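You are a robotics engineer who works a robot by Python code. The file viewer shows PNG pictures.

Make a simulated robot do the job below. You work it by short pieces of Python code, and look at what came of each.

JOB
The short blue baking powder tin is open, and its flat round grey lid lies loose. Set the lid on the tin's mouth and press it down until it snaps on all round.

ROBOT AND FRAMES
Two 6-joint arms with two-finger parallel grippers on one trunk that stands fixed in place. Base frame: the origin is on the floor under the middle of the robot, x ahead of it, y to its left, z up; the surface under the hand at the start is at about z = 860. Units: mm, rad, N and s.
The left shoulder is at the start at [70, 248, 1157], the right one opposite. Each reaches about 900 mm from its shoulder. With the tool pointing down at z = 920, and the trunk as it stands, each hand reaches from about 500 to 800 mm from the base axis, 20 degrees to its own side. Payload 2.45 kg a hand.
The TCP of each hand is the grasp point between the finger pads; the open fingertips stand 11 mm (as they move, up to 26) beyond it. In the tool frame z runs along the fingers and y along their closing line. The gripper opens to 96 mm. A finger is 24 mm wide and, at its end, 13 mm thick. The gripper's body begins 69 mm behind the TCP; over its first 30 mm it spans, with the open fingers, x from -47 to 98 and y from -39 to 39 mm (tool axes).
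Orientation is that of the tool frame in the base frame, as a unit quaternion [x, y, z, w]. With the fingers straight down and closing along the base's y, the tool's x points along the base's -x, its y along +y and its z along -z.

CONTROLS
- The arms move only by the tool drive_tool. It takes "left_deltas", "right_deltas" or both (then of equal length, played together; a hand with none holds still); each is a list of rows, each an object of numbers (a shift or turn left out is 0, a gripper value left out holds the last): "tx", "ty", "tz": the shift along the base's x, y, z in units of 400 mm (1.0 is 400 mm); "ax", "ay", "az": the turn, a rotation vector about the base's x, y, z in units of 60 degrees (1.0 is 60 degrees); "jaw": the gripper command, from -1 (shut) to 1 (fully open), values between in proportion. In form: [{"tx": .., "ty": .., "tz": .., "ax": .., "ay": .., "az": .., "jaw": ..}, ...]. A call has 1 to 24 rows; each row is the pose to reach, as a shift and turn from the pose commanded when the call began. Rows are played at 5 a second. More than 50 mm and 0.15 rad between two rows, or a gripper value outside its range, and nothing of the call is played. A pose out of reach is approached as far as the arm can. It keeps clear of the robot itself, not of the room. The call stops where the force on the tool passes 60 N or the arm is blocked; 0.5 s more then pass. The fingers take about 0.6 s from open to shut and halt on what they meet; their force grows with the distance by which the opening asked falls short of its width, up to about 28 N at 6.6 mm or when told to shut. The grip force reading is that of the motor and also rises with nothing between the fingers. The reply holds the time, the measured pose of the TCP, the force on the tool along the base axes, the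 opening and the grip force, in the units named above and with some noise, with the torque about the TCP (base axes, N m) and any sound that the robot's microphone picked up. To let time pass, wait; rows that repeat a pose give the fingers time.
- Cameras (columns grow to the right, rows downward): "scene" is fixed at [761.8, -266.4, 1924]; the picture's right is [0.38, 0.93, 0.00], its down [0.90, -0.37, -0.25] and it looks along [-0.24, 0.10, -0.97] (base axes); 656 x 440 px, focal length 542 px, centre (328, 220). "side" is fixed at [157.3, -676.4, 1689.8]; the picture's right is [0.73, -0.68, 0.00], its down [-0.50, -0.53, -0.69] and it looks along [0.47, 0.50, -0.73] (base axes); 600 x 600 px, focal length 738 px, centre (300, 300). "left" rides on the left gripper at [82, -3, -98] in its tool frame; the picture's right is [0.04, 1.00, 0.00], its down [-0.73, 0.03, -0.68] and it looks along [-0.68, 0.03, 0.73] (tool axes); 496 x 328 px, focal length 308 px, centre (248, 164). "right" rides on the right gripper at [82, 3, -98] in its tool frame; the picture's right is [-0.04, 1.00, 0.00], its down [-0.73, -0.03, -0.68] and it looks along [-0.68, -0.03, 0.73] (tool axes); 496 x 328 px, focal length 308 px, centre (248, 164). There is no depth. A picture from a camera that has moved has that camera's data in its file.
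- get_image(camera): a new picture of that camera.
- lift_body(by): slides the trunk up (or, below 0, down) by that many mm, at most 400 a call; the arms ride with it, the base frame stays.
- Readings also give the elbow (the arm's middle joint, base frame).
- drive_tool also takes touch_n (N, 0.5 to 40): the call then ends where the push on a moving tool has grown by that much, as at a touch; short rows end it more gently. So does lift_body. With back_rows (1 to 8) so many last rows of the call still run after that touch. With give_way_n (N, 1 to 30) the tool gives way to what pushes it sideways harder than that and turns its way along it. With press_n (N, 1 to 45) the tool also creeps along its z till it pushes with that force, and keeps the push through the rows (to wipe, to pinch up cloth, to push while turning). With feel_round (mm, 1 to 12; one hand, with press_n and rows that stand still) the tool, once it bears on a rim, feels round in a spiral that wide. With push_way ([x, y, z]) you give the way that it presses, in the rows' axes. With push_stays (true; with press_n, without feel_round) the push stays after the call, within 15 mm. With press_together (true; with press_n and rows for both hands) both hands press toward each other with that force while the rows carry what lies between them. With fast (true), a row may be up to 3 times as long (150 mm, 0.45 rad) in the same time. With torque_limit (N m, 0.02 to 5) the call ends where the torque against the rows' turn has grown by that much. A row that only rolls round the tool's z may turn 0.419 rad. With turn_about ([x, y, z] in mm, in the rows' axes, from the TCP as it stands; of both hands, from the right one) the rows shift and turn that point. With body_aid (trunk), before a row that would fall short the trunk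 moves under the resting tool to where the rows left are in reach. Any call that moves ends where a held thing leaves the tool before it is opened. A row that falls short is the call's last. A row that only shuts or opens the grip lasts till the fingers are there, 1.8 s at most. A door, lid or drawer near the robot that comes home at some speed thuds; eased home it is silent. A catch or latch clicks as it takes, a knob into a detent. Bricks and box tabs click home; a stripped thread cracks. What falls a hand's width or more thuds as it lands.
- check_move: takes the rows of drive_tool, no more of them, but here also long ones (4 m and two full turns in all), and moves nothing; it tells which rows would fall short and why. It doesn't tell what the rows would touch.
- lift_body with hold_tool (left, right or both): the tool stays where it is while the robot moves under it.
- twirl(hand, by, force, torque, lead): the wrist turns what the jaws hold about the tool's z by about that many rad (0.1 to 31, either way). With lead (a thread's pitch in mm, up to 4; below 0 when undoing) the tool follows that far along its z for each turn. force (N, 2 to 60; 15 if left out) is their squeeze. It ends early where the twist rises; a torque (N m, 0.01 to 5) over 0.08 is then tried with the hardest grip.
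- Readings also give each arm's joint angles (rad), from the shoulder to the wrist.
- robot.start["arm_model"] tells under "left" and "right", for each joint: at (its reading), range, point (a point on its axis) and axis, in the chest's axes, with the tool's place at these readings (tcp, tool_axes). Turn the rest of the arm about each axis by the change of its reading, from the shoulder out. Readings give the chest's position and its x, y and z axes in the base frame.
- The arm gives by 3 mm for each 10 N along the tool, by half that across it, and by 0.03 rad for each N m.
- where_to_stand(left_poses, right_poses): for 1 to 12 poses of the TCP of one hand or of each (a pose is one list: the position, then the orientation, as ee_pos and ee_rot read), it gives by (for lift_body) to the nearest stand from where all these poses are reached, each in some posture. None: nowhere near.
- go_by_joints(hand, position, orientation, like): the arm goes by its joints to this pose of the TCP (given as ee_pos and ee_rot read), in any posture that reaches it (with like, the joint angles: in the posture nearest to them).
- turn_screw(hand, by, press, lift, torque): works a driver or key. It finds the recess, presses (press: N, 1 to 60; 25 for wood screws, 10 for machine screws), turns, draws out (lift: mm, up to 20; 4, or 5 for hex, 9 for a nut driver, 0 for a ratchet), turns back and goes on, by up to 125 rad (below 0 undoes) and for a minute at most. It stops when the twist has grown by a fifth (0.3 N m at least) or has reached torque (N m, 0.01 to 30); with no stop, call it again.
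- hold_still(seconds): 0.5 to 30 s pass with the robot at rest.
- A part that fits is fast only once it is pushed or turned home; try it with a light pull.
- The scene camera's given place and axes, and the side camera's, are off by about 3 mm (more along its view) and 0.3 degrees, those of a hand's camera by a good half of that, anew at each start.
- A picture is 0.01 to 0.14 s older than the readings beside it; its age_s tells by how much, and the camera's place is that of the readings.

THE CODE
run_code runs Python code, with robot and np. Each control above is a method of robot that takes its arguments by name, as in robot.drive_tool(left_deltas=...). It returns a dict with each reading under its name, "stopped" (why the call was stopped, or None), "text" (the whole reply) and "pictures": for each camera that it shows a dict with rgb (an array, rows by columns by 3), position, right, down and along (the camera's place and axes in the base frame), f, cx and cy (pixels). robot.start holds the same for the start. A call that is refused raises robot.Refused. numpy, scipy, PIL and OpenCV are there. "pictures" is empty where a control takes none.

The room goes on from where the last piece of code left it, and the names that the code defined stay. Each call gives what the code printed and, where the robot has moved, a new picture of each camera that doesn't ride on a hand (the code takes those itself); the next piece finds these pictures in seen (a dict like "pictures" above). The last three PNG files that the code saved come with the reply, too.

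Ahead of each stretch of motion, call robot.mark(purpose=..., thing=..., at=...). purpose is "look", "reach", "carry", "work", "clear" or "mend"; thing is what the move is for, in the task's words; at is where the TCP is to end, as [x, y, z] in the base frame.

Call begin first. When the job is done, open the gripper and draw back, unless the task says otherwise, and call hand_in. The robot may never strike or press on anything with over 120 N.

Request:
begin()

```text
The code runs in /workdir/runs/start0.
clock: 0.0
left_ee_pos: [563.0, 248.9, 1166.3]
left_ee_rot: [0.0, 1.0, -0.001, -0.001]
left_contact_force: [-0.3, 1.0, 0.2]
left_moment: [0.01, 0.0, 0.0]
left_grip_width: 95.9
left_gripper_force: 0.1
left_joint angles: [2.686, 0.0, 0.0, 1.557, 0.0, -1.126, 0.0]
left_elbow: [261.1, 247.2, 1479.8]
right_ee_pos: [679.0, -248.5, 1009.7]
right_ee_rot: [0.0, 1.0, 0.0, -0.001]
right_contact_force: [0.1, -0.6, -0.2]
right_moment: [0.04, 0.02, 0.01]
right_grip_width: 95.9
right_gripper_force: 0.2
right_joint angles: [2.201, 0.0, 0.0, 1.171, 0.0, -1.026, 0.0]
right_elbow: [391.6, -247.8, 1353.8]
trunk travel left (down, up): [-641.0, 199.0]
chest position: [6.1, 0.3, 1155.9]
chest axes: [[1.0, 0.0, -0.0044], [0.0, 1.0, 0.0], [0.0044, 0.0, 1.0]]
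at 0 s; pictures: scene, side
```

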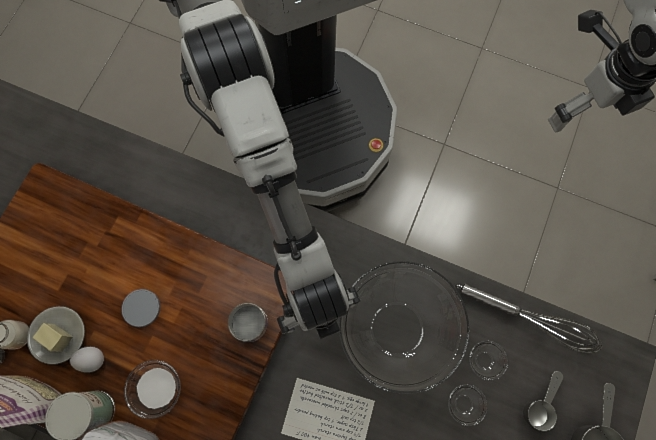

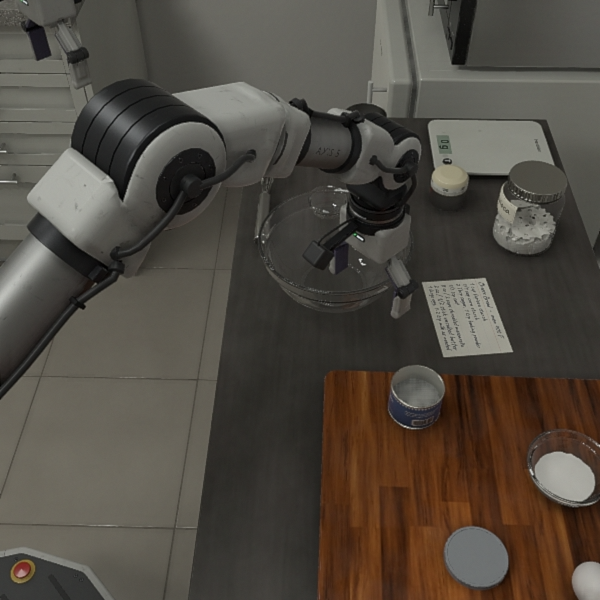

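```python
from PIL import Image
import cv2
S=robot.start
print(S.keys())
P=S['pictures']
for k,v in P.items():
    print(k,{a:b for a,b in v.items() if a!='rgb'})
def crop(p,box,s,name):
    im=Image.fromarray(p['rgb']).crop(box)
    im=im.resize((im.width*s,im.height*s),Image.BICUBIC); im.save(name)
crop(P['scene'],(110,270,290,360),6,'a.png')
crop(P['side'],(370,350,530,600),5,'b.png')
r=robot.get_image(camera='right')
print(r.keys())
pr=r['pictures']['right']
print({a:b for a,b in pr.items() if a!='rgb'})
crop(pr,(0,0,496,328),2,'c.png')
print(S['arm_model'])
```

```text
dict_keys(['stopped', 'text', 'clock', 'left_ee_pos', 'left_ee_rot', 'left_contact_force', 'left_moment', 'left_grip_width', 'left_gripper_force', 'left_joint angles', 'left_elbow', 'right_ee_pos', 'right_ee_rot', 'right_contact_force', 'right_moment', 'right_grip_width', 'right_gripper_force', 'right_joint angles', 'right_elbow', 'trunk travel left (down, up)', 'chest position', 'chest axes', 'pictures', 'arm_model'])
scene {'position': array([ 761.8, -266.4, 1924. ]), 'right': array([0.3778, 0.9259, 0.    ]), 'down': array([ 0.8954, -0.3654, -0.2544]), 'along': array([-0.2355,  0.0961, -0.9671]), 'f': 541.6, 'cx': 328.0, 'cy': 220.0, 'age_s': 0.04}
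right {'position': array([ 599.2, -245.8, 1107.4]), 'right': array([4.090e-02, 9.992e-01, 8.000e-04]), 'down': array([ 0.7342, -0.0306,  0.6782]), 'along': array([ 0.6776, -0.0271, -0.7349]), 'f': 308.4, 'cx': 248.0, 'cy': 164.0, 'age_s': 0.04}
left {'position': array([ 482.4,  245.4, 1264.1]), 'right': array([-4.000e-02,  9.992e-01,  5.000e-04]), 'down': array([0.734 , 0.029 , 0.6785]), 'along': array([ 0.678 ,  0.0275, -0.7345]), 'f': 308.4, 'cx': 248.0, 'cy': 164.0, 'age_s': 0.054}
side {'position': array([ 157.3, -676.4, 1689.8]), 'right': array([ 0.7289, -0.6846,  0.    ]), 'down': array([-0.4967, -0.5289, -0.6882]), 'along': array([ 0.4711,  0.5016, -0.7255]), 'f': 737.9, 'cx': 300.0, 'cy': 300.0, 'age_s': 0.033}
dict_keys(['stopped', 'text', 'taken', 'pictures'])
{'position': array([ 599.2, -245.8, 1107.4]), 'right': array([4.090e-02, 9.992e-01, 8.000e-04]), 'down': array([ 0.7342, -0.0306,  0.6782]), 'along': array([ 0.6776, -0.0271, -0.7349]), 'f': 308.4, 'cx': 248.0, 'cy': 164.0, 'age_s': 0.04}
{'left': {'at': [2.68589, 0.0, 0.0, 1.55683, 0.0, -1.12574, 0.0], 'range': [[-1.15192, 2.96706], [-0.40143, 2.56563], [0.0, 0.0], [0.03491, 2.51327], [-2.86234, 2.86234], [-2.00713, 2.00713], [-3.00197, 3.00197]], 'point': [[65.0, 175.9, 0.5], [65.0, 248.2, 0.5], [114.1, 248.3, 102.0], [256.8, 248.3, 325.2], [360.1, 248.3, 311.1], [551.8, 248.3, 221.4], [552.2, 248.3, 166.4]], 'axis': [[0.0, -1.0, 0.0], [-0.8998, 0.0, 0.4362], [0.0, 0.0, 0.0], [0.0, 1.0, -0.0001], [-0.9059, 0.0, 0.4236], [0.0, -1.0, 0.0], [-0.0077, 0.0, 1.0]], 'slides': [False, False, False, False, False, False, False], 'tcp': [553.4, 248.3, 14.8], 'tool_axes': [[-1.0, 0.0, -0.0077], [0.0, 1.0, 0.0], [0.0077, 0.0, -1.0]]}, 'right': {'at': [2.20156, 0.0, 0.0, 1.17146, 0.0, -1.0266, 0.0], 'range': [[-1.15192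, 2.96706], [-0.40143, 2.56563], [0.0, 0.0], [0.03491, 2.51327], [-2.86234, 2.86234], [-2.00713, 2.00713], [-3.00197, 3.00197]], 'point': [[65.0, -175.9, 0.5], [65.0, -248.2, 0.5], [155.7, -248.2, 67.4], [385.9, -248.2, 198.6], [487.3, -248.2, 174.3], [669.2, -248.3, 66.1], [669.6, -248.3, 11.1]], 'axis': [[0.0, -1.0, 0.0], [0.5933, 0.0, -0.805], [0.0, 0.0, 0.0], [0.0001, 1.0, 0.0], [0.8596, 0.0, -0.511], [0.0, -1.0, 0.0], [0.0077, 0.0, -1.0]], 'slides': [False, False, False, False, False, False, False], 'tcp': [670.8, -248.3, -140.4], 'tool_axes': [[-1.0, 0.0, -0.0077], [0.0, 1.0, 0.0], [0.0077, 0.0, -1.0]]}}
at 0 s; pictures: a.png, b.png, c.png
```

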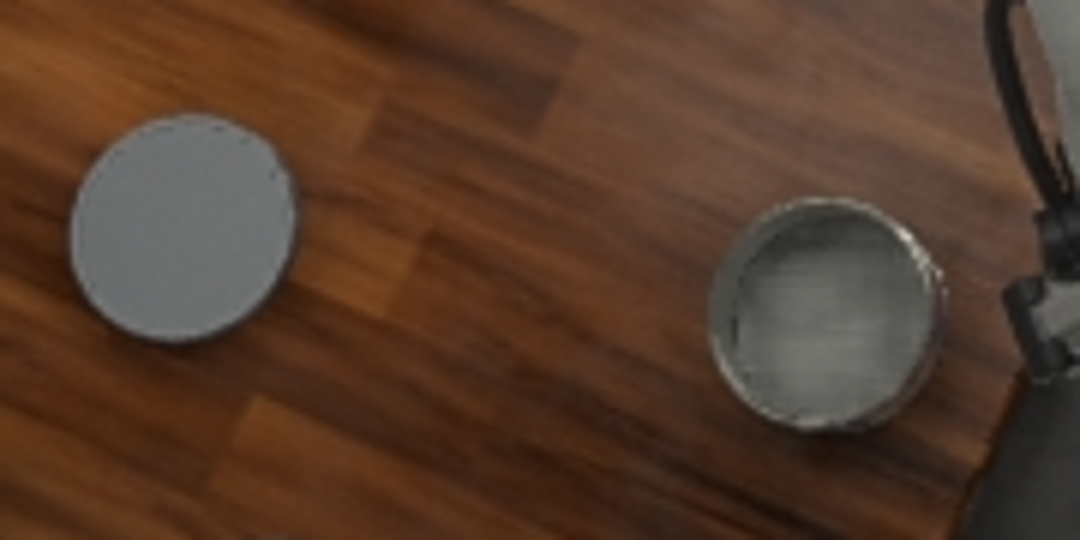

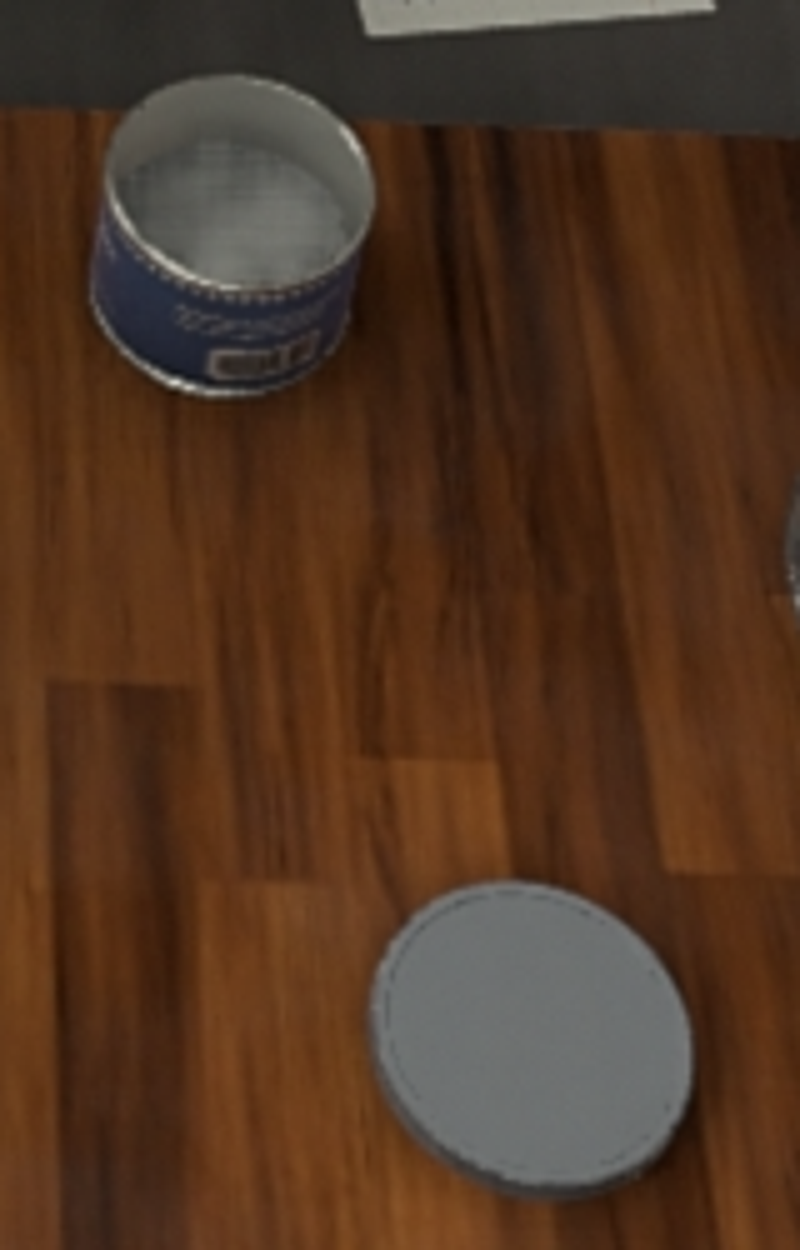

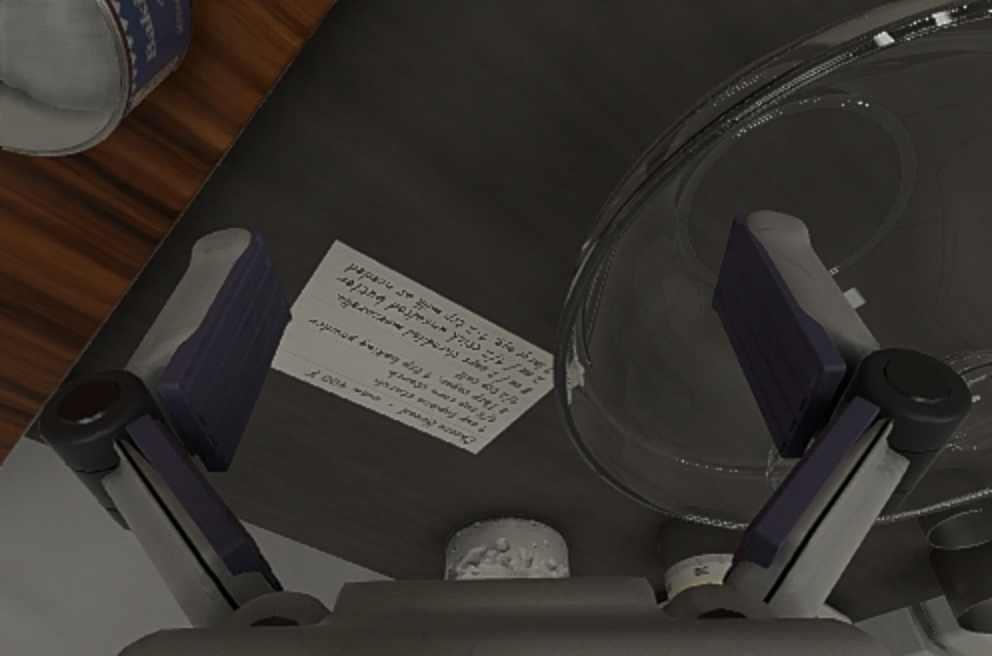

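```python
from scipy.optimize import least_squares
from scipy.ndimage import map_coordinates, gaussian_filter
from scipy.spatial.transform import Rotation as Rot
def ray(p,u,v):
    d=p['along']+p['right']*(u-p['cx'])/p['f']+p['down']*(v-p['cy'])/p['f']
    return d/np.linalg.norm(d)
def proj(p,X):
    d=np.atleast_2d(X)-p['position']
    z=d@p['along']
    return np.stack([p['cx']+p['f']*(d@p['right'])/z,p['cy']+p['f']*(d@p['down'])/z],1)
def onz(p,u,v,z):
    d=ray(p,u,v); return p['position']+d*(z-p['position'][2])/d[2]
def tri(obs):
    A=np.zeros((3,3));b=np.zeros(3)
    for p,u,v in obs:
        d=ray(p,u,v);M=np.eye(3)-np.outer(d,d);A+=M;b+=M@p['position']
    X=np.linalg.solve(A,b)
    return X,[np.round(proj(p,X)[0]-[u,v],2) for p,u,v in obs]
sc,sd=P['scene'],P['side']
print('lid',tri([(sc,110+183/6,270+227/6),(sd,370+532/5,350+1035/5)]))
print('tin',tri([(sc,110+826/6,270+315/6),(sd,370+241/5,350+183/5)]))
def avg(cam,n=8):
    ims=[];
    for i in range(n):
        p=robot.get_image(camera=cam)['pictures'][cam]; ims.append(p['rgb'].astype(float))
    q=dict(p); q['rgb']=np.clip(np.mean(ims,0)+.5,0,255).astype(np.uint8); q['fl']=np.mean(ims,0); print(cam,'std',np.std(ims,0).mean()); return q
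sc=avg('scene');sd=avg('side');pr0=avg('right')
crop(sd,(380,355,455,440),12,'a.png')
crop(sd,(435,515,520,598),12,'b.png')
crop(sc,(0,150,330,440),3,'c.png')
```

```text
lid (array([ 539.32005426, -551.99804151,  909.11505697]), [array([-0.03,  0.06]), array([-0.05,  0.04])])
tin (array([ 644.52231676, -372.69239468,  947.84065102]), [array([-0.07,  0.12]), array([-0.14, -0.01])])
scene std 0.6908180024631085
side std 0.6910845504610894
right std 2.2549994245242506
at 0 s; pictures: a.png, b.png, c.png
```

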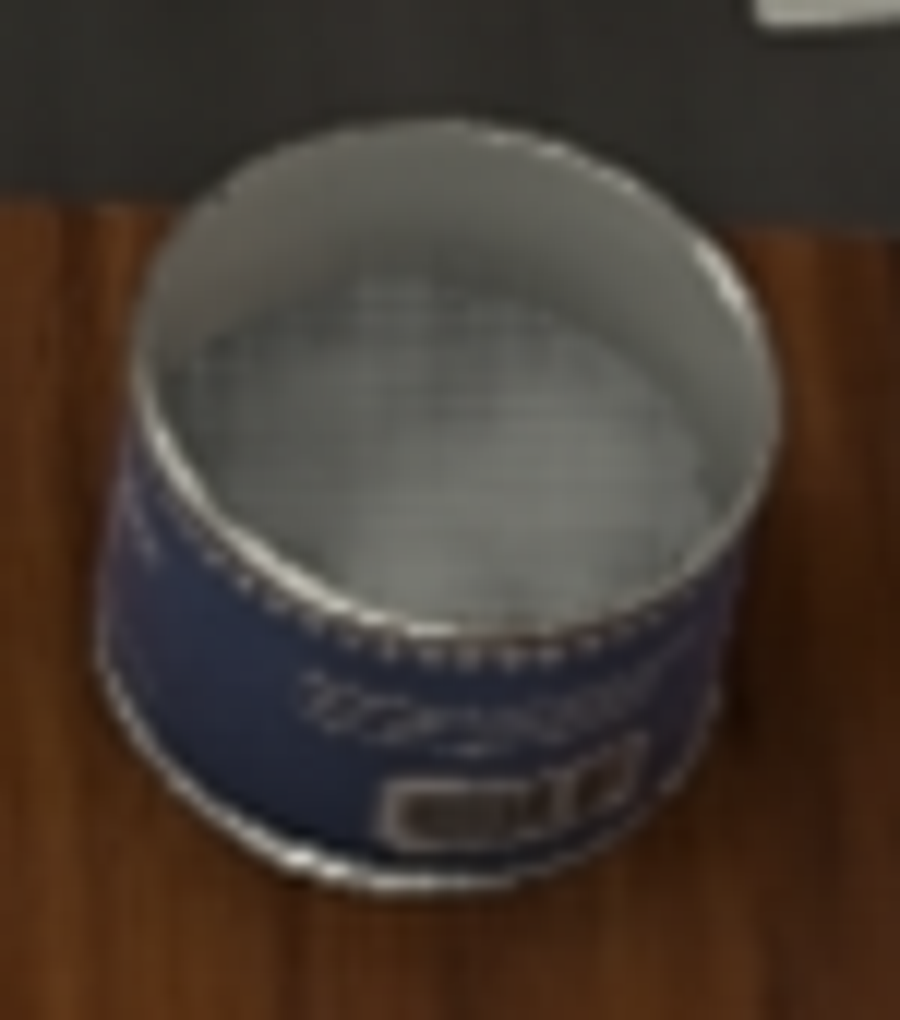

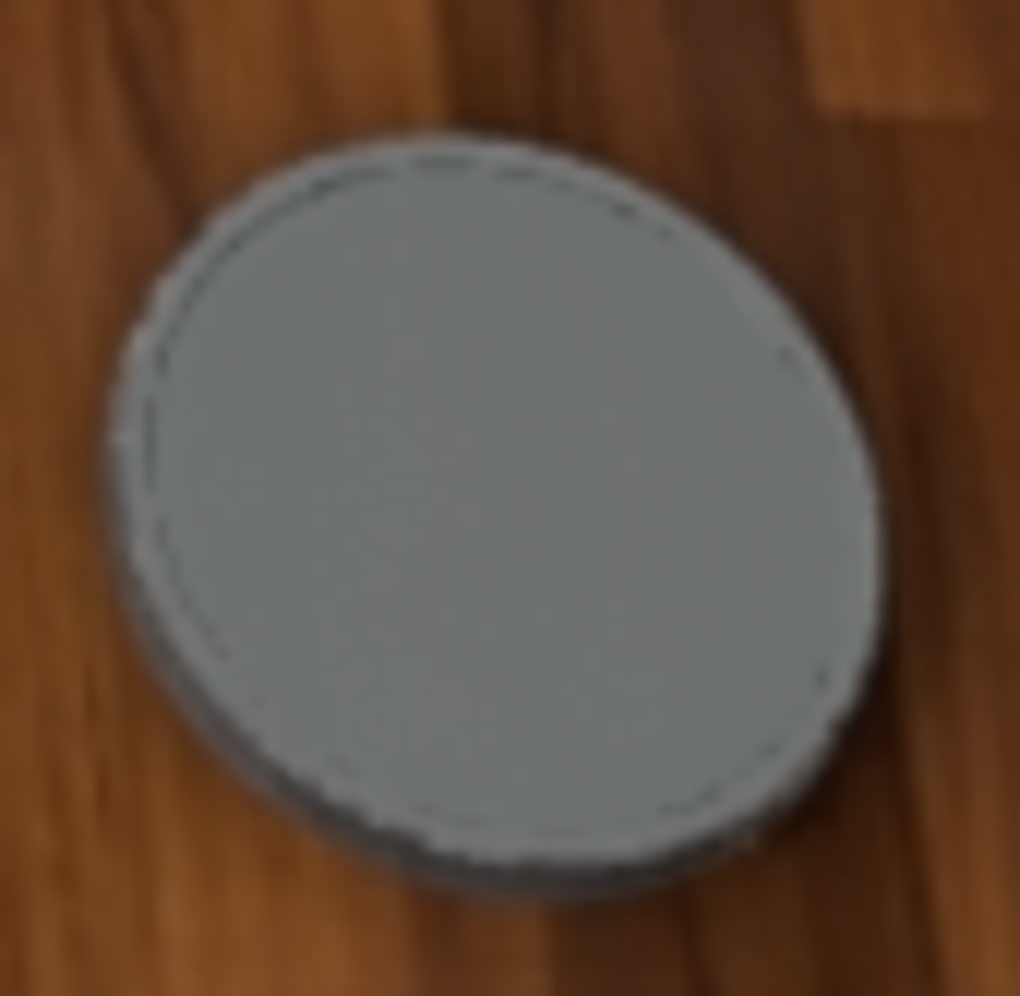

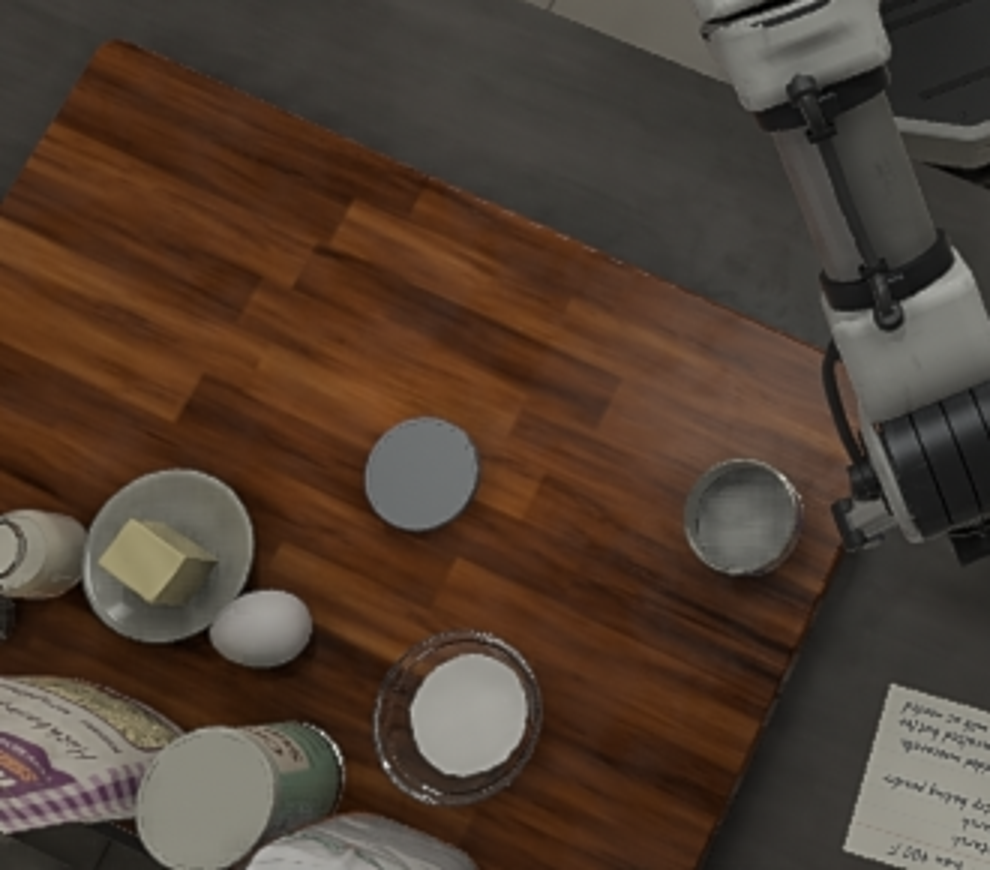

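```python
def circ(c,r,n=72,a0=0,a1=2*np.pi):
    t=np.linspace(a0,a1,n,endpoint=False)
    return np.stack([c[0]+r*np.cos(t),c[1]+r*np.sin(t),np.full(n,c[2])],1)
def samp(img,uv):
    return map_coordinates(img,[uv[:,1]-.5,uv[:,0]-.5],order=1,mode='nearest')
def edge_pts(p,feat,c,r,w=4,n=72,sign=1,a0=0,a1=2*np.pi,thr=0):
    out=[]
    rs=np.arange(-w,w+.01,.1)
    for t in np.linspace(a0,a1,n,endpoint=False):
        X=np.stack([c[0]+(r+rs)*np.cos(t),c[1]+(r+rs)*np.sin(t),np.full(len(rs),c[2])],1)
        uv=proj(p,X)
        H,W=feat.shape
        if uv[:,0].min()<1 or uv[:,1].min()<1 or uv[:,0].max()>W-1 or uv[:,1].max()>H-1: continue
        s=map_coordinates(feat,[uv[:,1]-.5,uv[:,0]-.5],order=3,mode='nearest')
        g=sign*np.gradient(gaussian_filter(s,2))
        i=np.argmax(g)
        if 2<i<len(rs)-3 and g[i]>thr: out.append(uv[i])
    return np.array(out)
def fitc(obs,x0,fixz=None,fixr=None):
    def res(x):
        z=x[2] if fixz is None else fixz; r=x[3] if fixr is None else fixr
        o=[]
        for p,pts in obs:
            for u,v in pts:
                X=onz(p,u,v,z); o.append(np.hypot(X[0]-x[0],X[1]-x[1])-r)
        return np.array(o)
    s=least_squares(res,x0,loss='soft_l1',f_scale=.3)
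    return np.round(s.x,2),np.round(np.median(np.abs(s.fun)),3)
def fl(p): return p['fl'] if 'fl' in p else p['rgb'].astype(float)
def overlay(p,box,s,name,curves=(),pts=()):
    im=np.array(Image.fromarray(p['rgb']).crop(box).resize(((box[2]-box[0])*s,(box[3]-box[1])*s),Image.BICUBIC))
    im=(255*(im/255.)**.7).astype(np.uint8)
    cols=[(0,255,0),(255,255,0),(0,255,255),(255,0,255)]
    for k,C in enumerate(curves):
        for u,v in (proj(p,C)-box[:2])*s: cv2.circle(im,(int(u),int(v)),1,cols[k%4],-1)
    for q in pts:
        for u,v in (np.array(q)-box[:2])*s: cv2.circle(im,(int(u),int(v)),2,(255,0,0),-1)
    Image.fromarray(im).save(name)
L=[539.3,-552,909];T=[644.5,-372.7,947.8]
e1=edge_pts(sc,fl(sc)[...,2],L,36,sign=-1);e2=edge_pts(sd,fl(sd)[...,2],L,36,sign=-1)
fL=fitc([(sc,e1),(sd,e2)],L+[36]);print(fL)
print(fitc([(sc,e1)],L+[36],fixz=fL[0][2]),fitc([(sd,e2)],L+[36],fixz=fL[0][2]))
t1=edge_pts(sc,fl(sc)[...,1],T,35,w=3,sign=-1);t2=edge_pts(sd,fl(sd)[...,1],T,35,w=3,sign=-1)
fT=fitc([(sc,t1),(sd,t2)],T+[35]);print(fT)
print(fitc([(sc,t1)],T+[36],fixz=fT[0][2]),fitc([(sd,t2)],T+[36],fixz=fT[0][2]))
c=fT[0]
overlay(sd,(380,355,455,440),12,'a.png',[circ(c[:3],c[3]),circ([c[0],c[1],901],c[3])],[t2])
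c=fL[0]
overlay(sd,(435,515,520,598),12,'b.png',[circ(c[:3],c[3]),circ([c[0],c[1],901],c[3])],[e2])
c=fT[0]
overlay(pr0,(0,0,130,100),8,'c.png',[circ(c[:3],c[3],200),circ([c[0],c[1],901],c[3],200)])
```

```text
(array([ 539.4 , -551.59,  911.02,   34.55]), np.float64(0.154))
(array([ 539.38, -551.56,  909.04,   34.54]), np.float64(0.143)) (array([ 539.42, -551.64,  909.  ,   34.57]), np.float64(0.153))
(array([ 643.38, -373.03,  950.04,   33.59]), np.float64(0.26))
(array([ 643.47, -372.82,  947.8 ,   33.97]), np.float64(0.348)) (array([ 643.42, -373.02,  947.84,   33.35]), np.float64(0.134))
at 0 s; pictures: a.png, b.png, c.png
```

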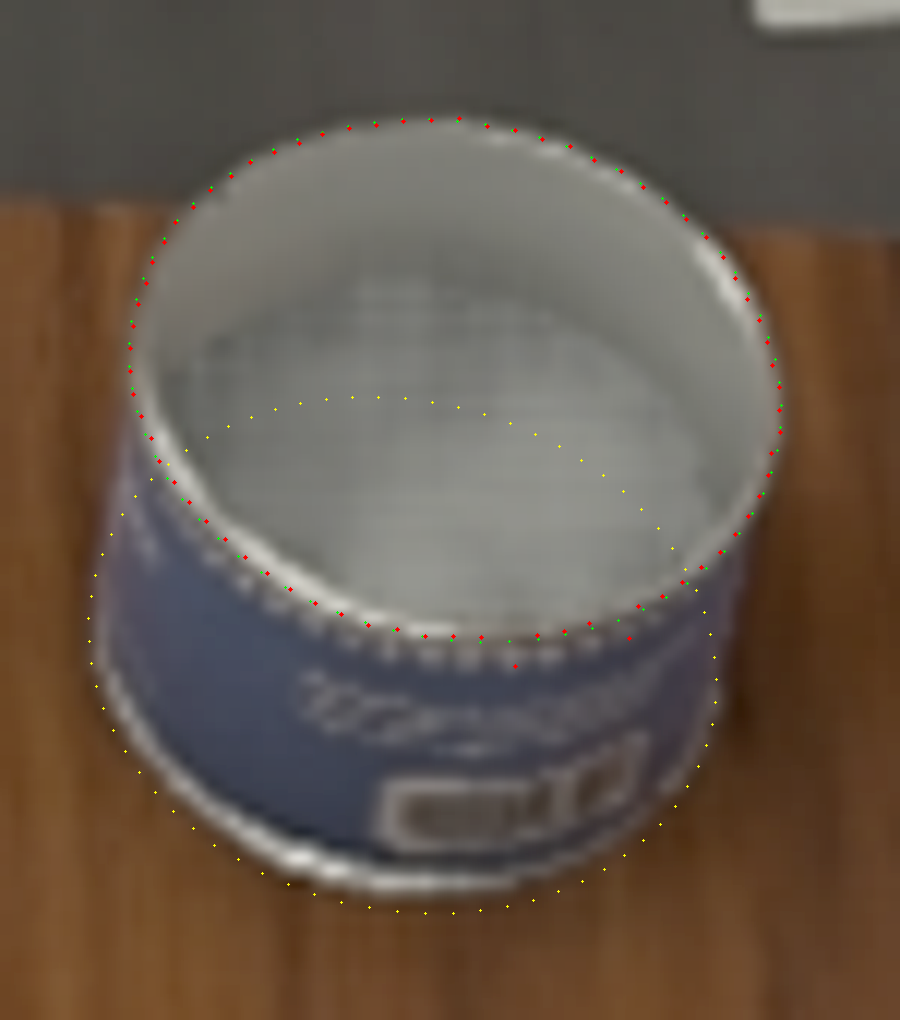

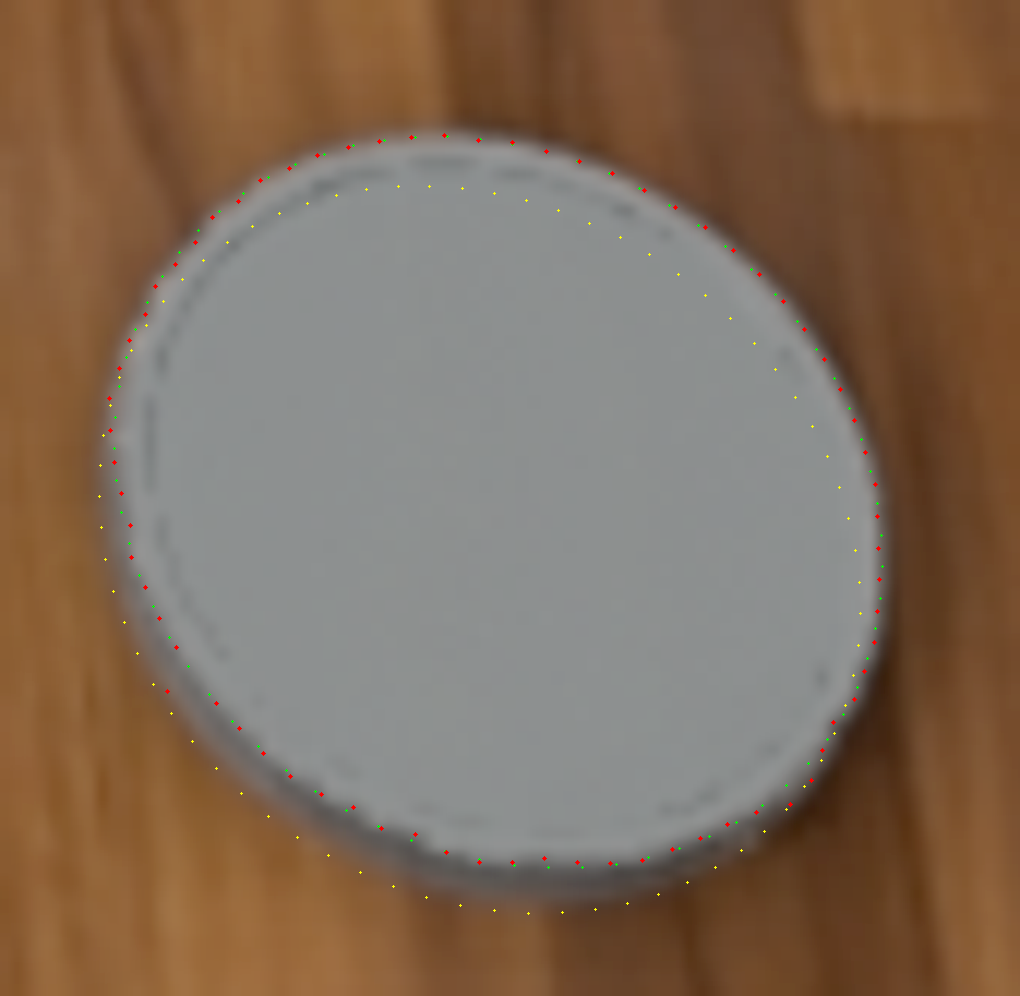

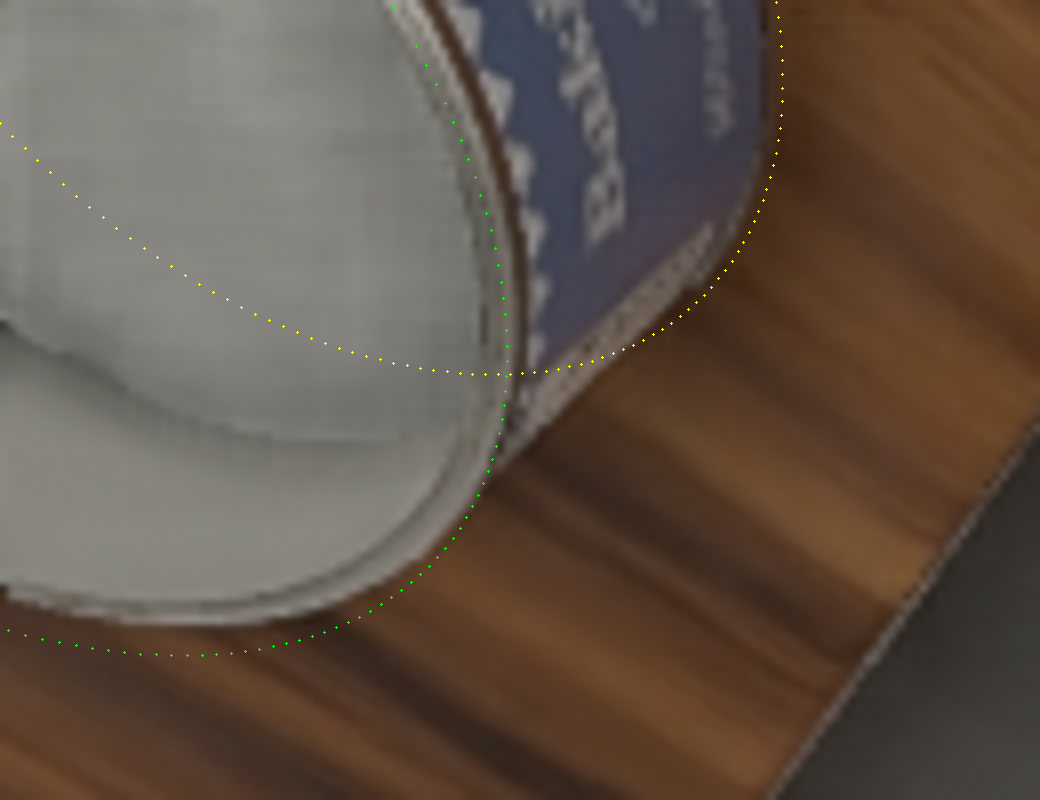

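```python
cmd=np.array(S['right_ee_pos'],float)
def rows_to(target,n,jaw=None,rot=None,ease=True,jaw0=None):
    d=np.array(target,float)-cmd; out=[]
    for i in range(1,n+1):
        s=i/n
        if ease: s=s*s*(3-2*s)
        r={'tx':d[0]*s/400,'ty':d[1]*s/400,'tz':d[2]*s/400}
        if rot is not None:
            r.update(dict(zip(('ax','ay','az'),np.array(rot)*s/(np.pi/3))))
        if jaw is not None: r['jaw']=jaw/48-1
        out.append({k:float(v) for k,v in r.items()})
    return out
def one(t): 
    d=(np.array(t)-cmd)/400; return dict(tx=float(d[0]),ty=float(d[1]),tz=float(d[2]))
r=robot.check_move(right_deltas=[one([625,-373,1010]),one([539,-552,975]),one([539,-552,920]),one([539,-552,990]),one([642,-373,990]),one([642,-373,960])])
print(r['text'])
print(robot.where_to_stand(right_poses=[[539,-552,920,0,1,0,0],[642,-373,960,0,1,0,0]])['text'])
overlay(pr0,(0,90,200,328),5,'a.png');overlay(pr0,(300,90,496,328),5,'b.png')
```

```text
every row is in reach
by: 0.0
at 0 s; pictures: scene, side, a.png, b.png
```

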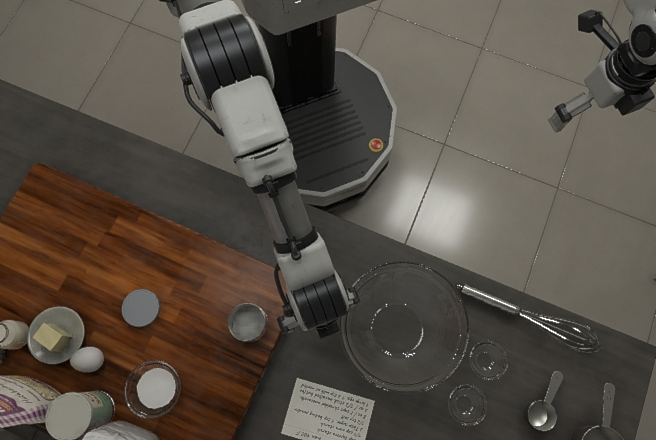

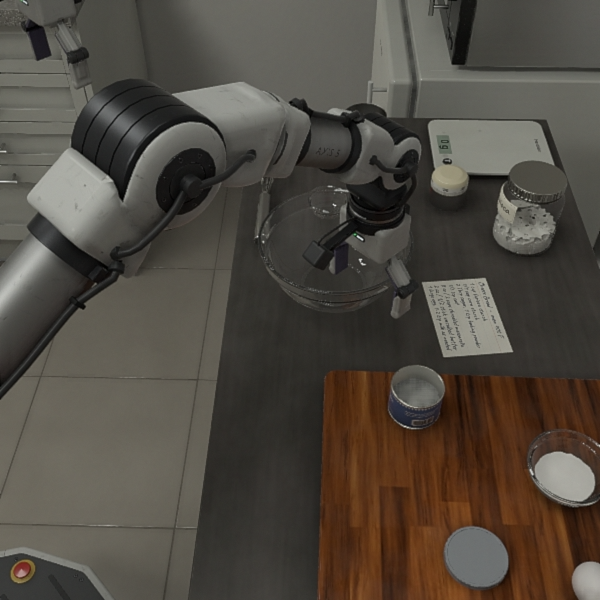

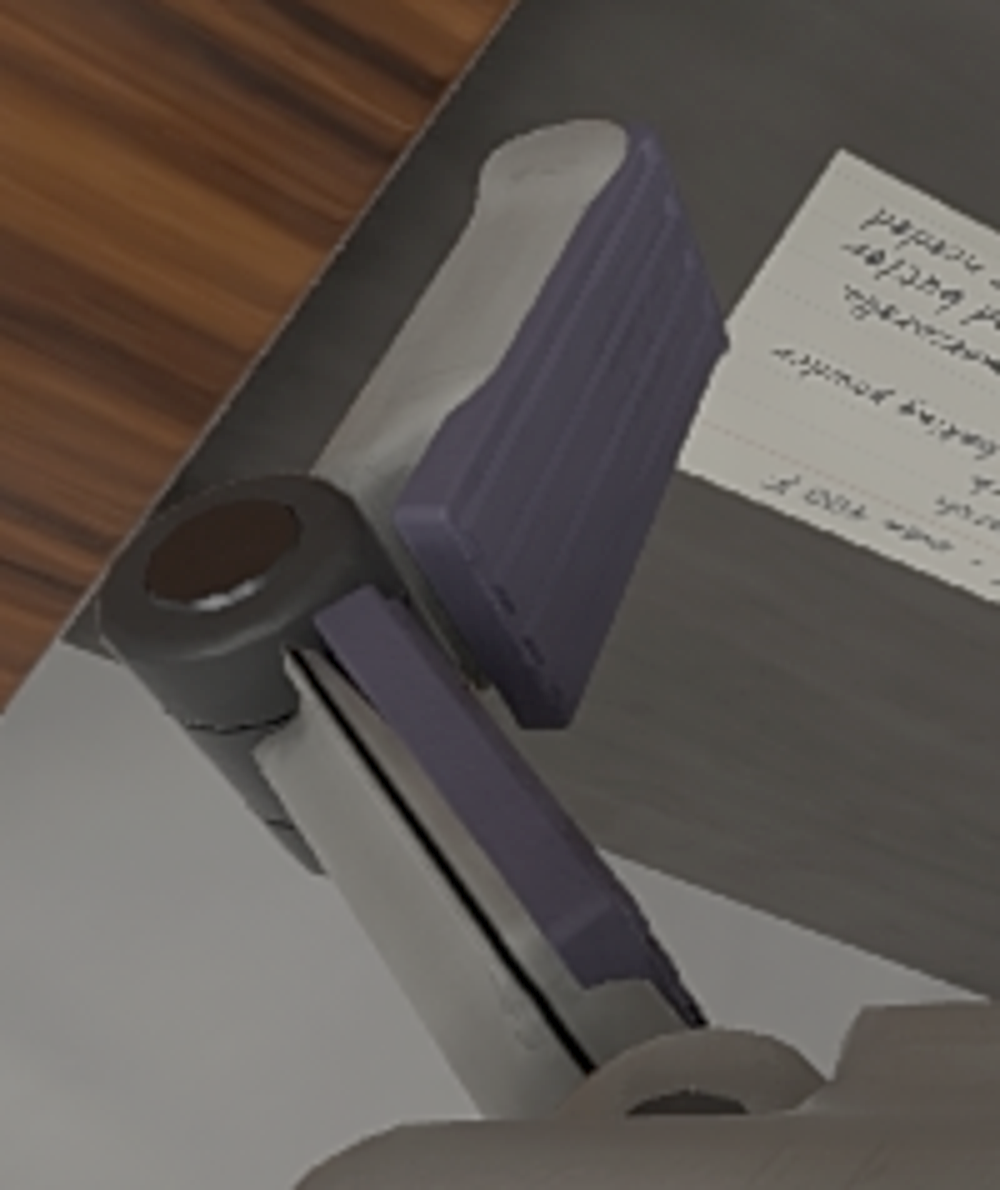

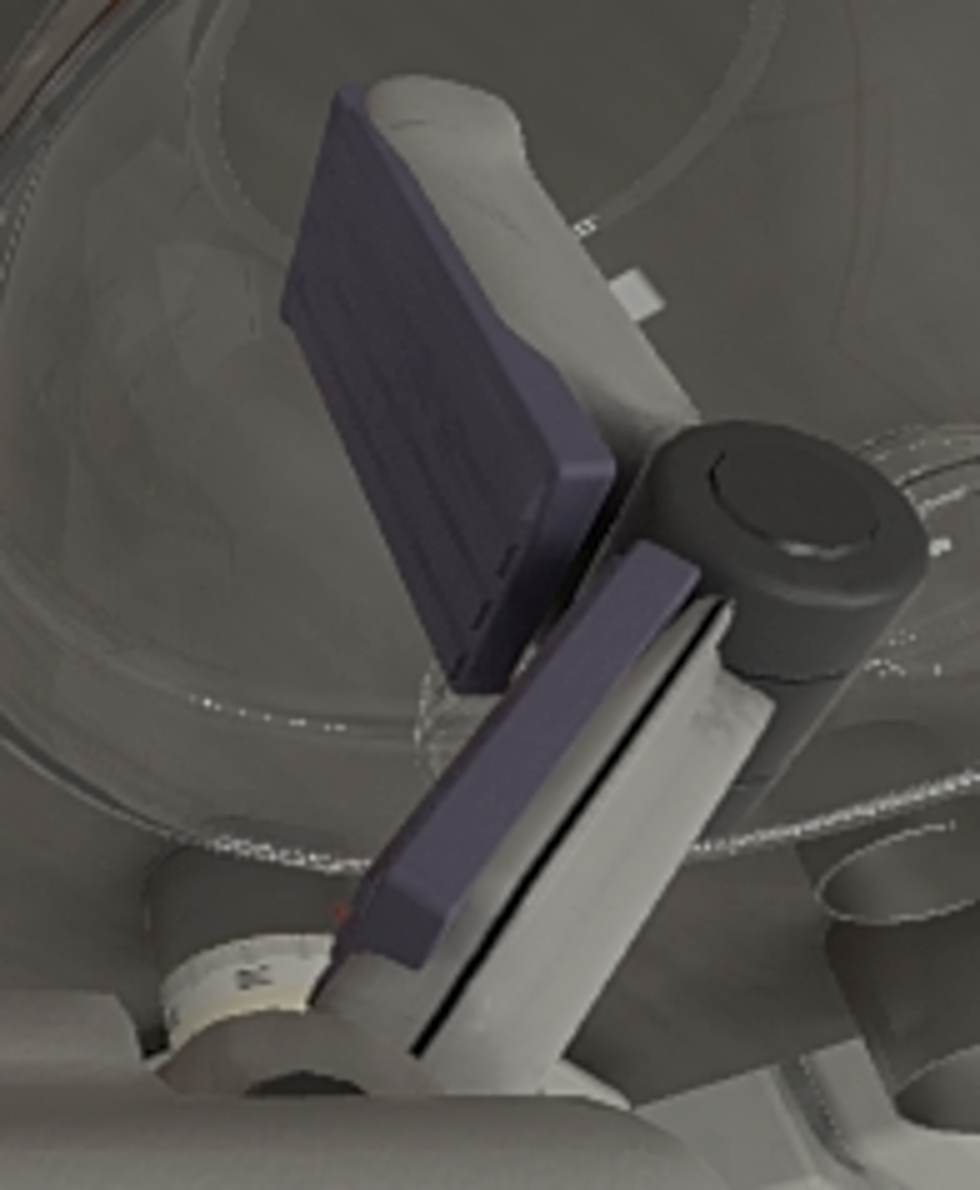

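```python
def show(r):
    print('stopped:',r['stopped'],'| t',r['clock'],'pos',r['right_ee_pos'],'rot',r['right_ee_rot'],'F',r['right_contact_force'],'M',r['right_moment'],'w',r['right_grip_width'],'gf',r['right_gripper_force'])
def go(target,n,jaw=None,rot=None,ease=True,**kw):
    global cmd
    r=robot.drive_tool(right_deltas=rows_to(target,n,jaw,rot,ease),**kw)
    cmd=np.array(target,float); show(r); return r
robot.mark(purpose='reach',thing='flat round grey lid',at=[539,-552,925])
r1=go([628,-373,1003],6,jaw=82)
print(r1['text'])
pr1=avg('right');sd1=avg('side');sc1=avg('scene')
c=fT[0]
overlay(pr1,(0,0,496,328),3,'a.png',[circ(c[:3],c[3],200),circ([c[0],c[1],904],c[3],200)])
```

```text
stopped: None | t 2.4 pos [626.7, -373.2, 1004.6] rot [0.0, 1.0, 0.0, -0.001] F [-0.3, 1.0, -1.4] M [0.03, 0.01, 0.03] w 82.0 gf 0.0
clock: 2.4
left_ee_pos: [562.8, 248.7, 1166.5]
left_ee_rot: [0.0, 1.0, -0.001, -0.001]
left_contact_force: [-0.4, -0.9, 0.0]
left_moment: [-0.03, 0.03, -0.01]
left_grip_width: 95.9
left_gripper_force: 0.1
left_joint angles: [2.684, 0.002, 0.0, 1.555, -0.002, -1.127, 0.0]
left_elbow: [264.8, 249.0, 1482.3]
right_ee_pos: [626.7, -373.2, 1004.6]
right_ee_rot: [0.0, 1.0, 0.0, -0.001]
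right_contact_force: [-0.3, 1.0, -1.4]
right_moment: [0.03, 0.01, 0.03]
right_grip_width: 82.0
right_gripper_force: 0.0
right_joint angles: [2.314, 0.272, 0.0, 1.388, -0.23, -0.918, -0.061]
right_elbow: [361.4, -350.3, 1377.1]
right joints allow a turn about the tool's z of: [2.967, -2.793]
trunk travel left (down, up): [-641.0, 199.0]
chest position: [5.6, 0.9, 1156.2]
chest axes: [[1.0, 0.0, -0.004], [0.0, 1.0, 0.0005], [0.004, -0.0005, 1.0]]
right std 3.0059877345469665
side std 0.6909528835754136
scene std 0.6901895324623362
at 2 s; pictures: scene, side, a.png
```

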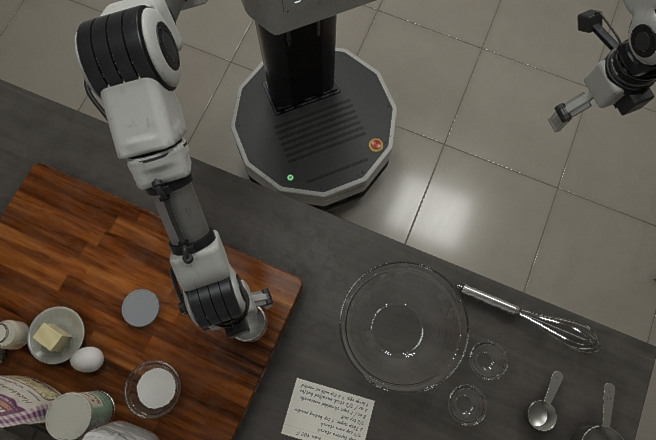

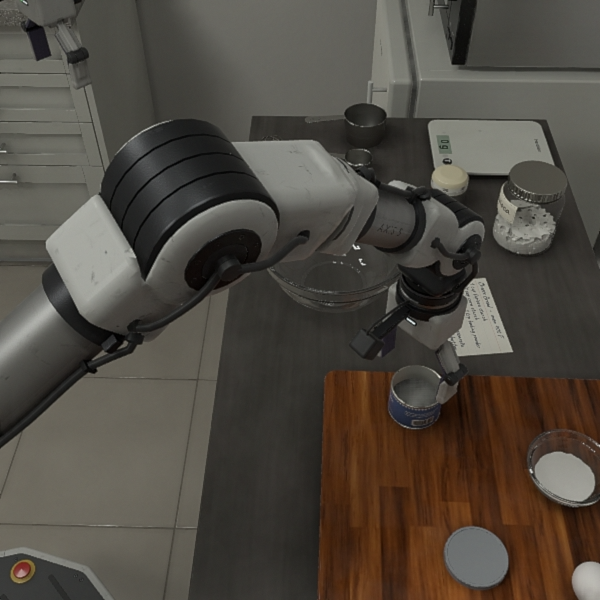

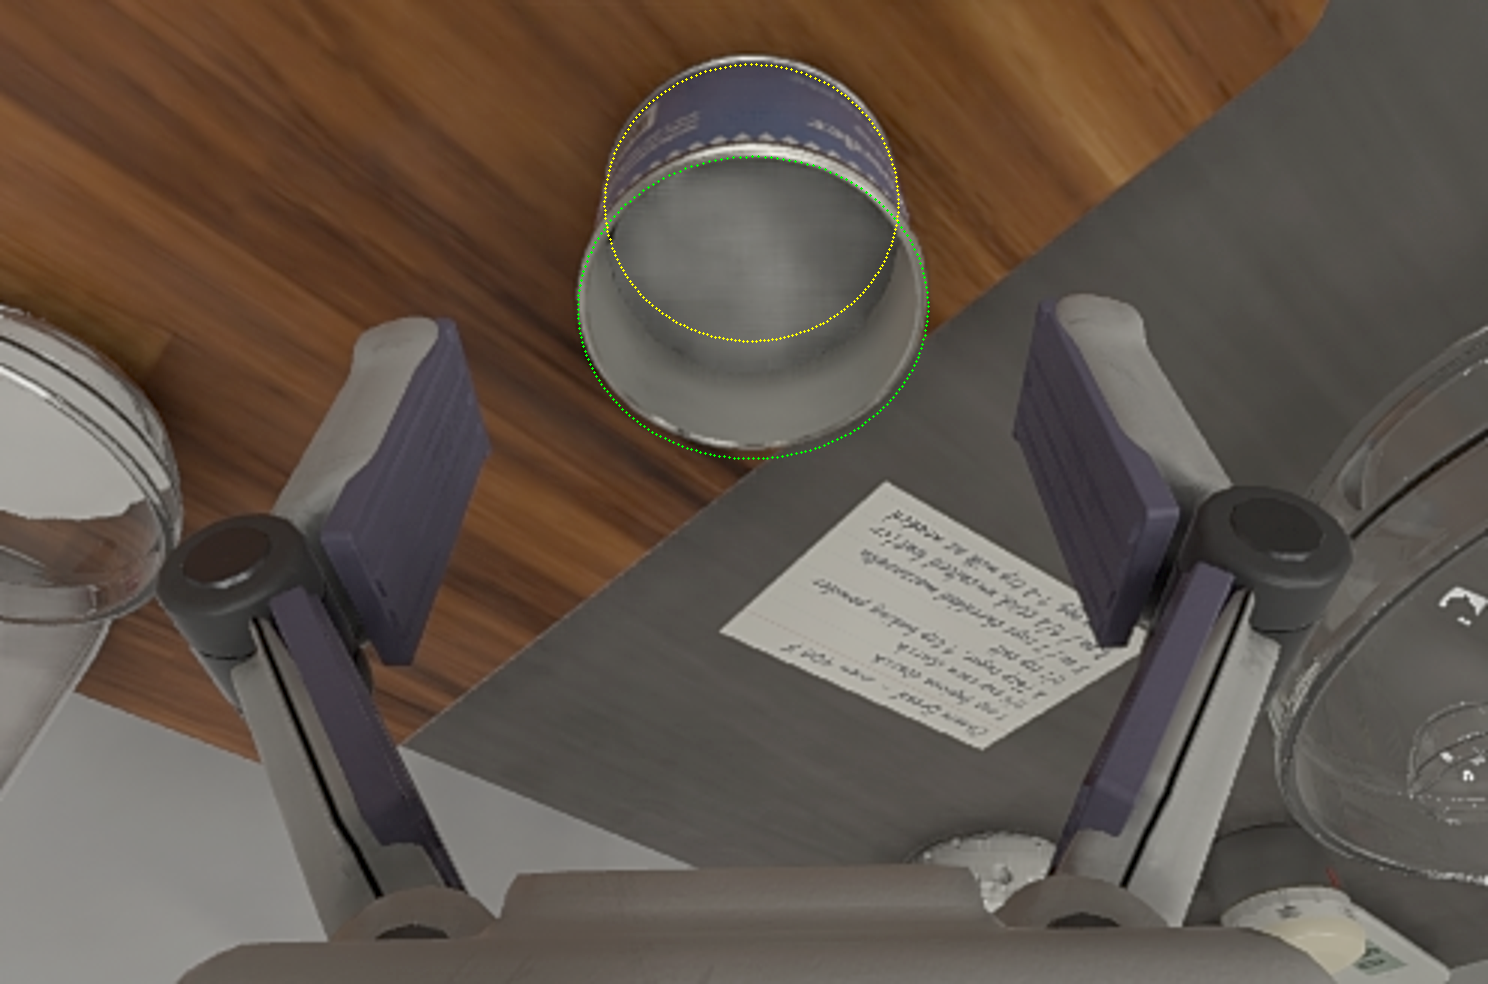

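```python
r2=go([534,-552,960],8)
pr2=avg('right');sd2=avg('side');sc2=avg('scene')
c=fL[0]
overlay(pr2,(0,0,496,328),3,'a.png',[circ(c[:3],c[3],200),circ([c[0],c[1],904],c[3],200)])
overlay(pr1,(180,10,320,160),7,'b.png')
```

```text
stopped: None | t 4.5 pos [533.4, -551.9, 961.4] rot [0.0, 1.0, 0.001, -0.001] F [0.8, -0.1, 0.2] M [-0.01, 0.01, 0.02] w 82.0 gf 0.0
right std 2.3750289573253416
side std 0.6906119726821294
scene std 0.6911967061004588
at 5 s; pictures: scene, side, a.png, b.png
```

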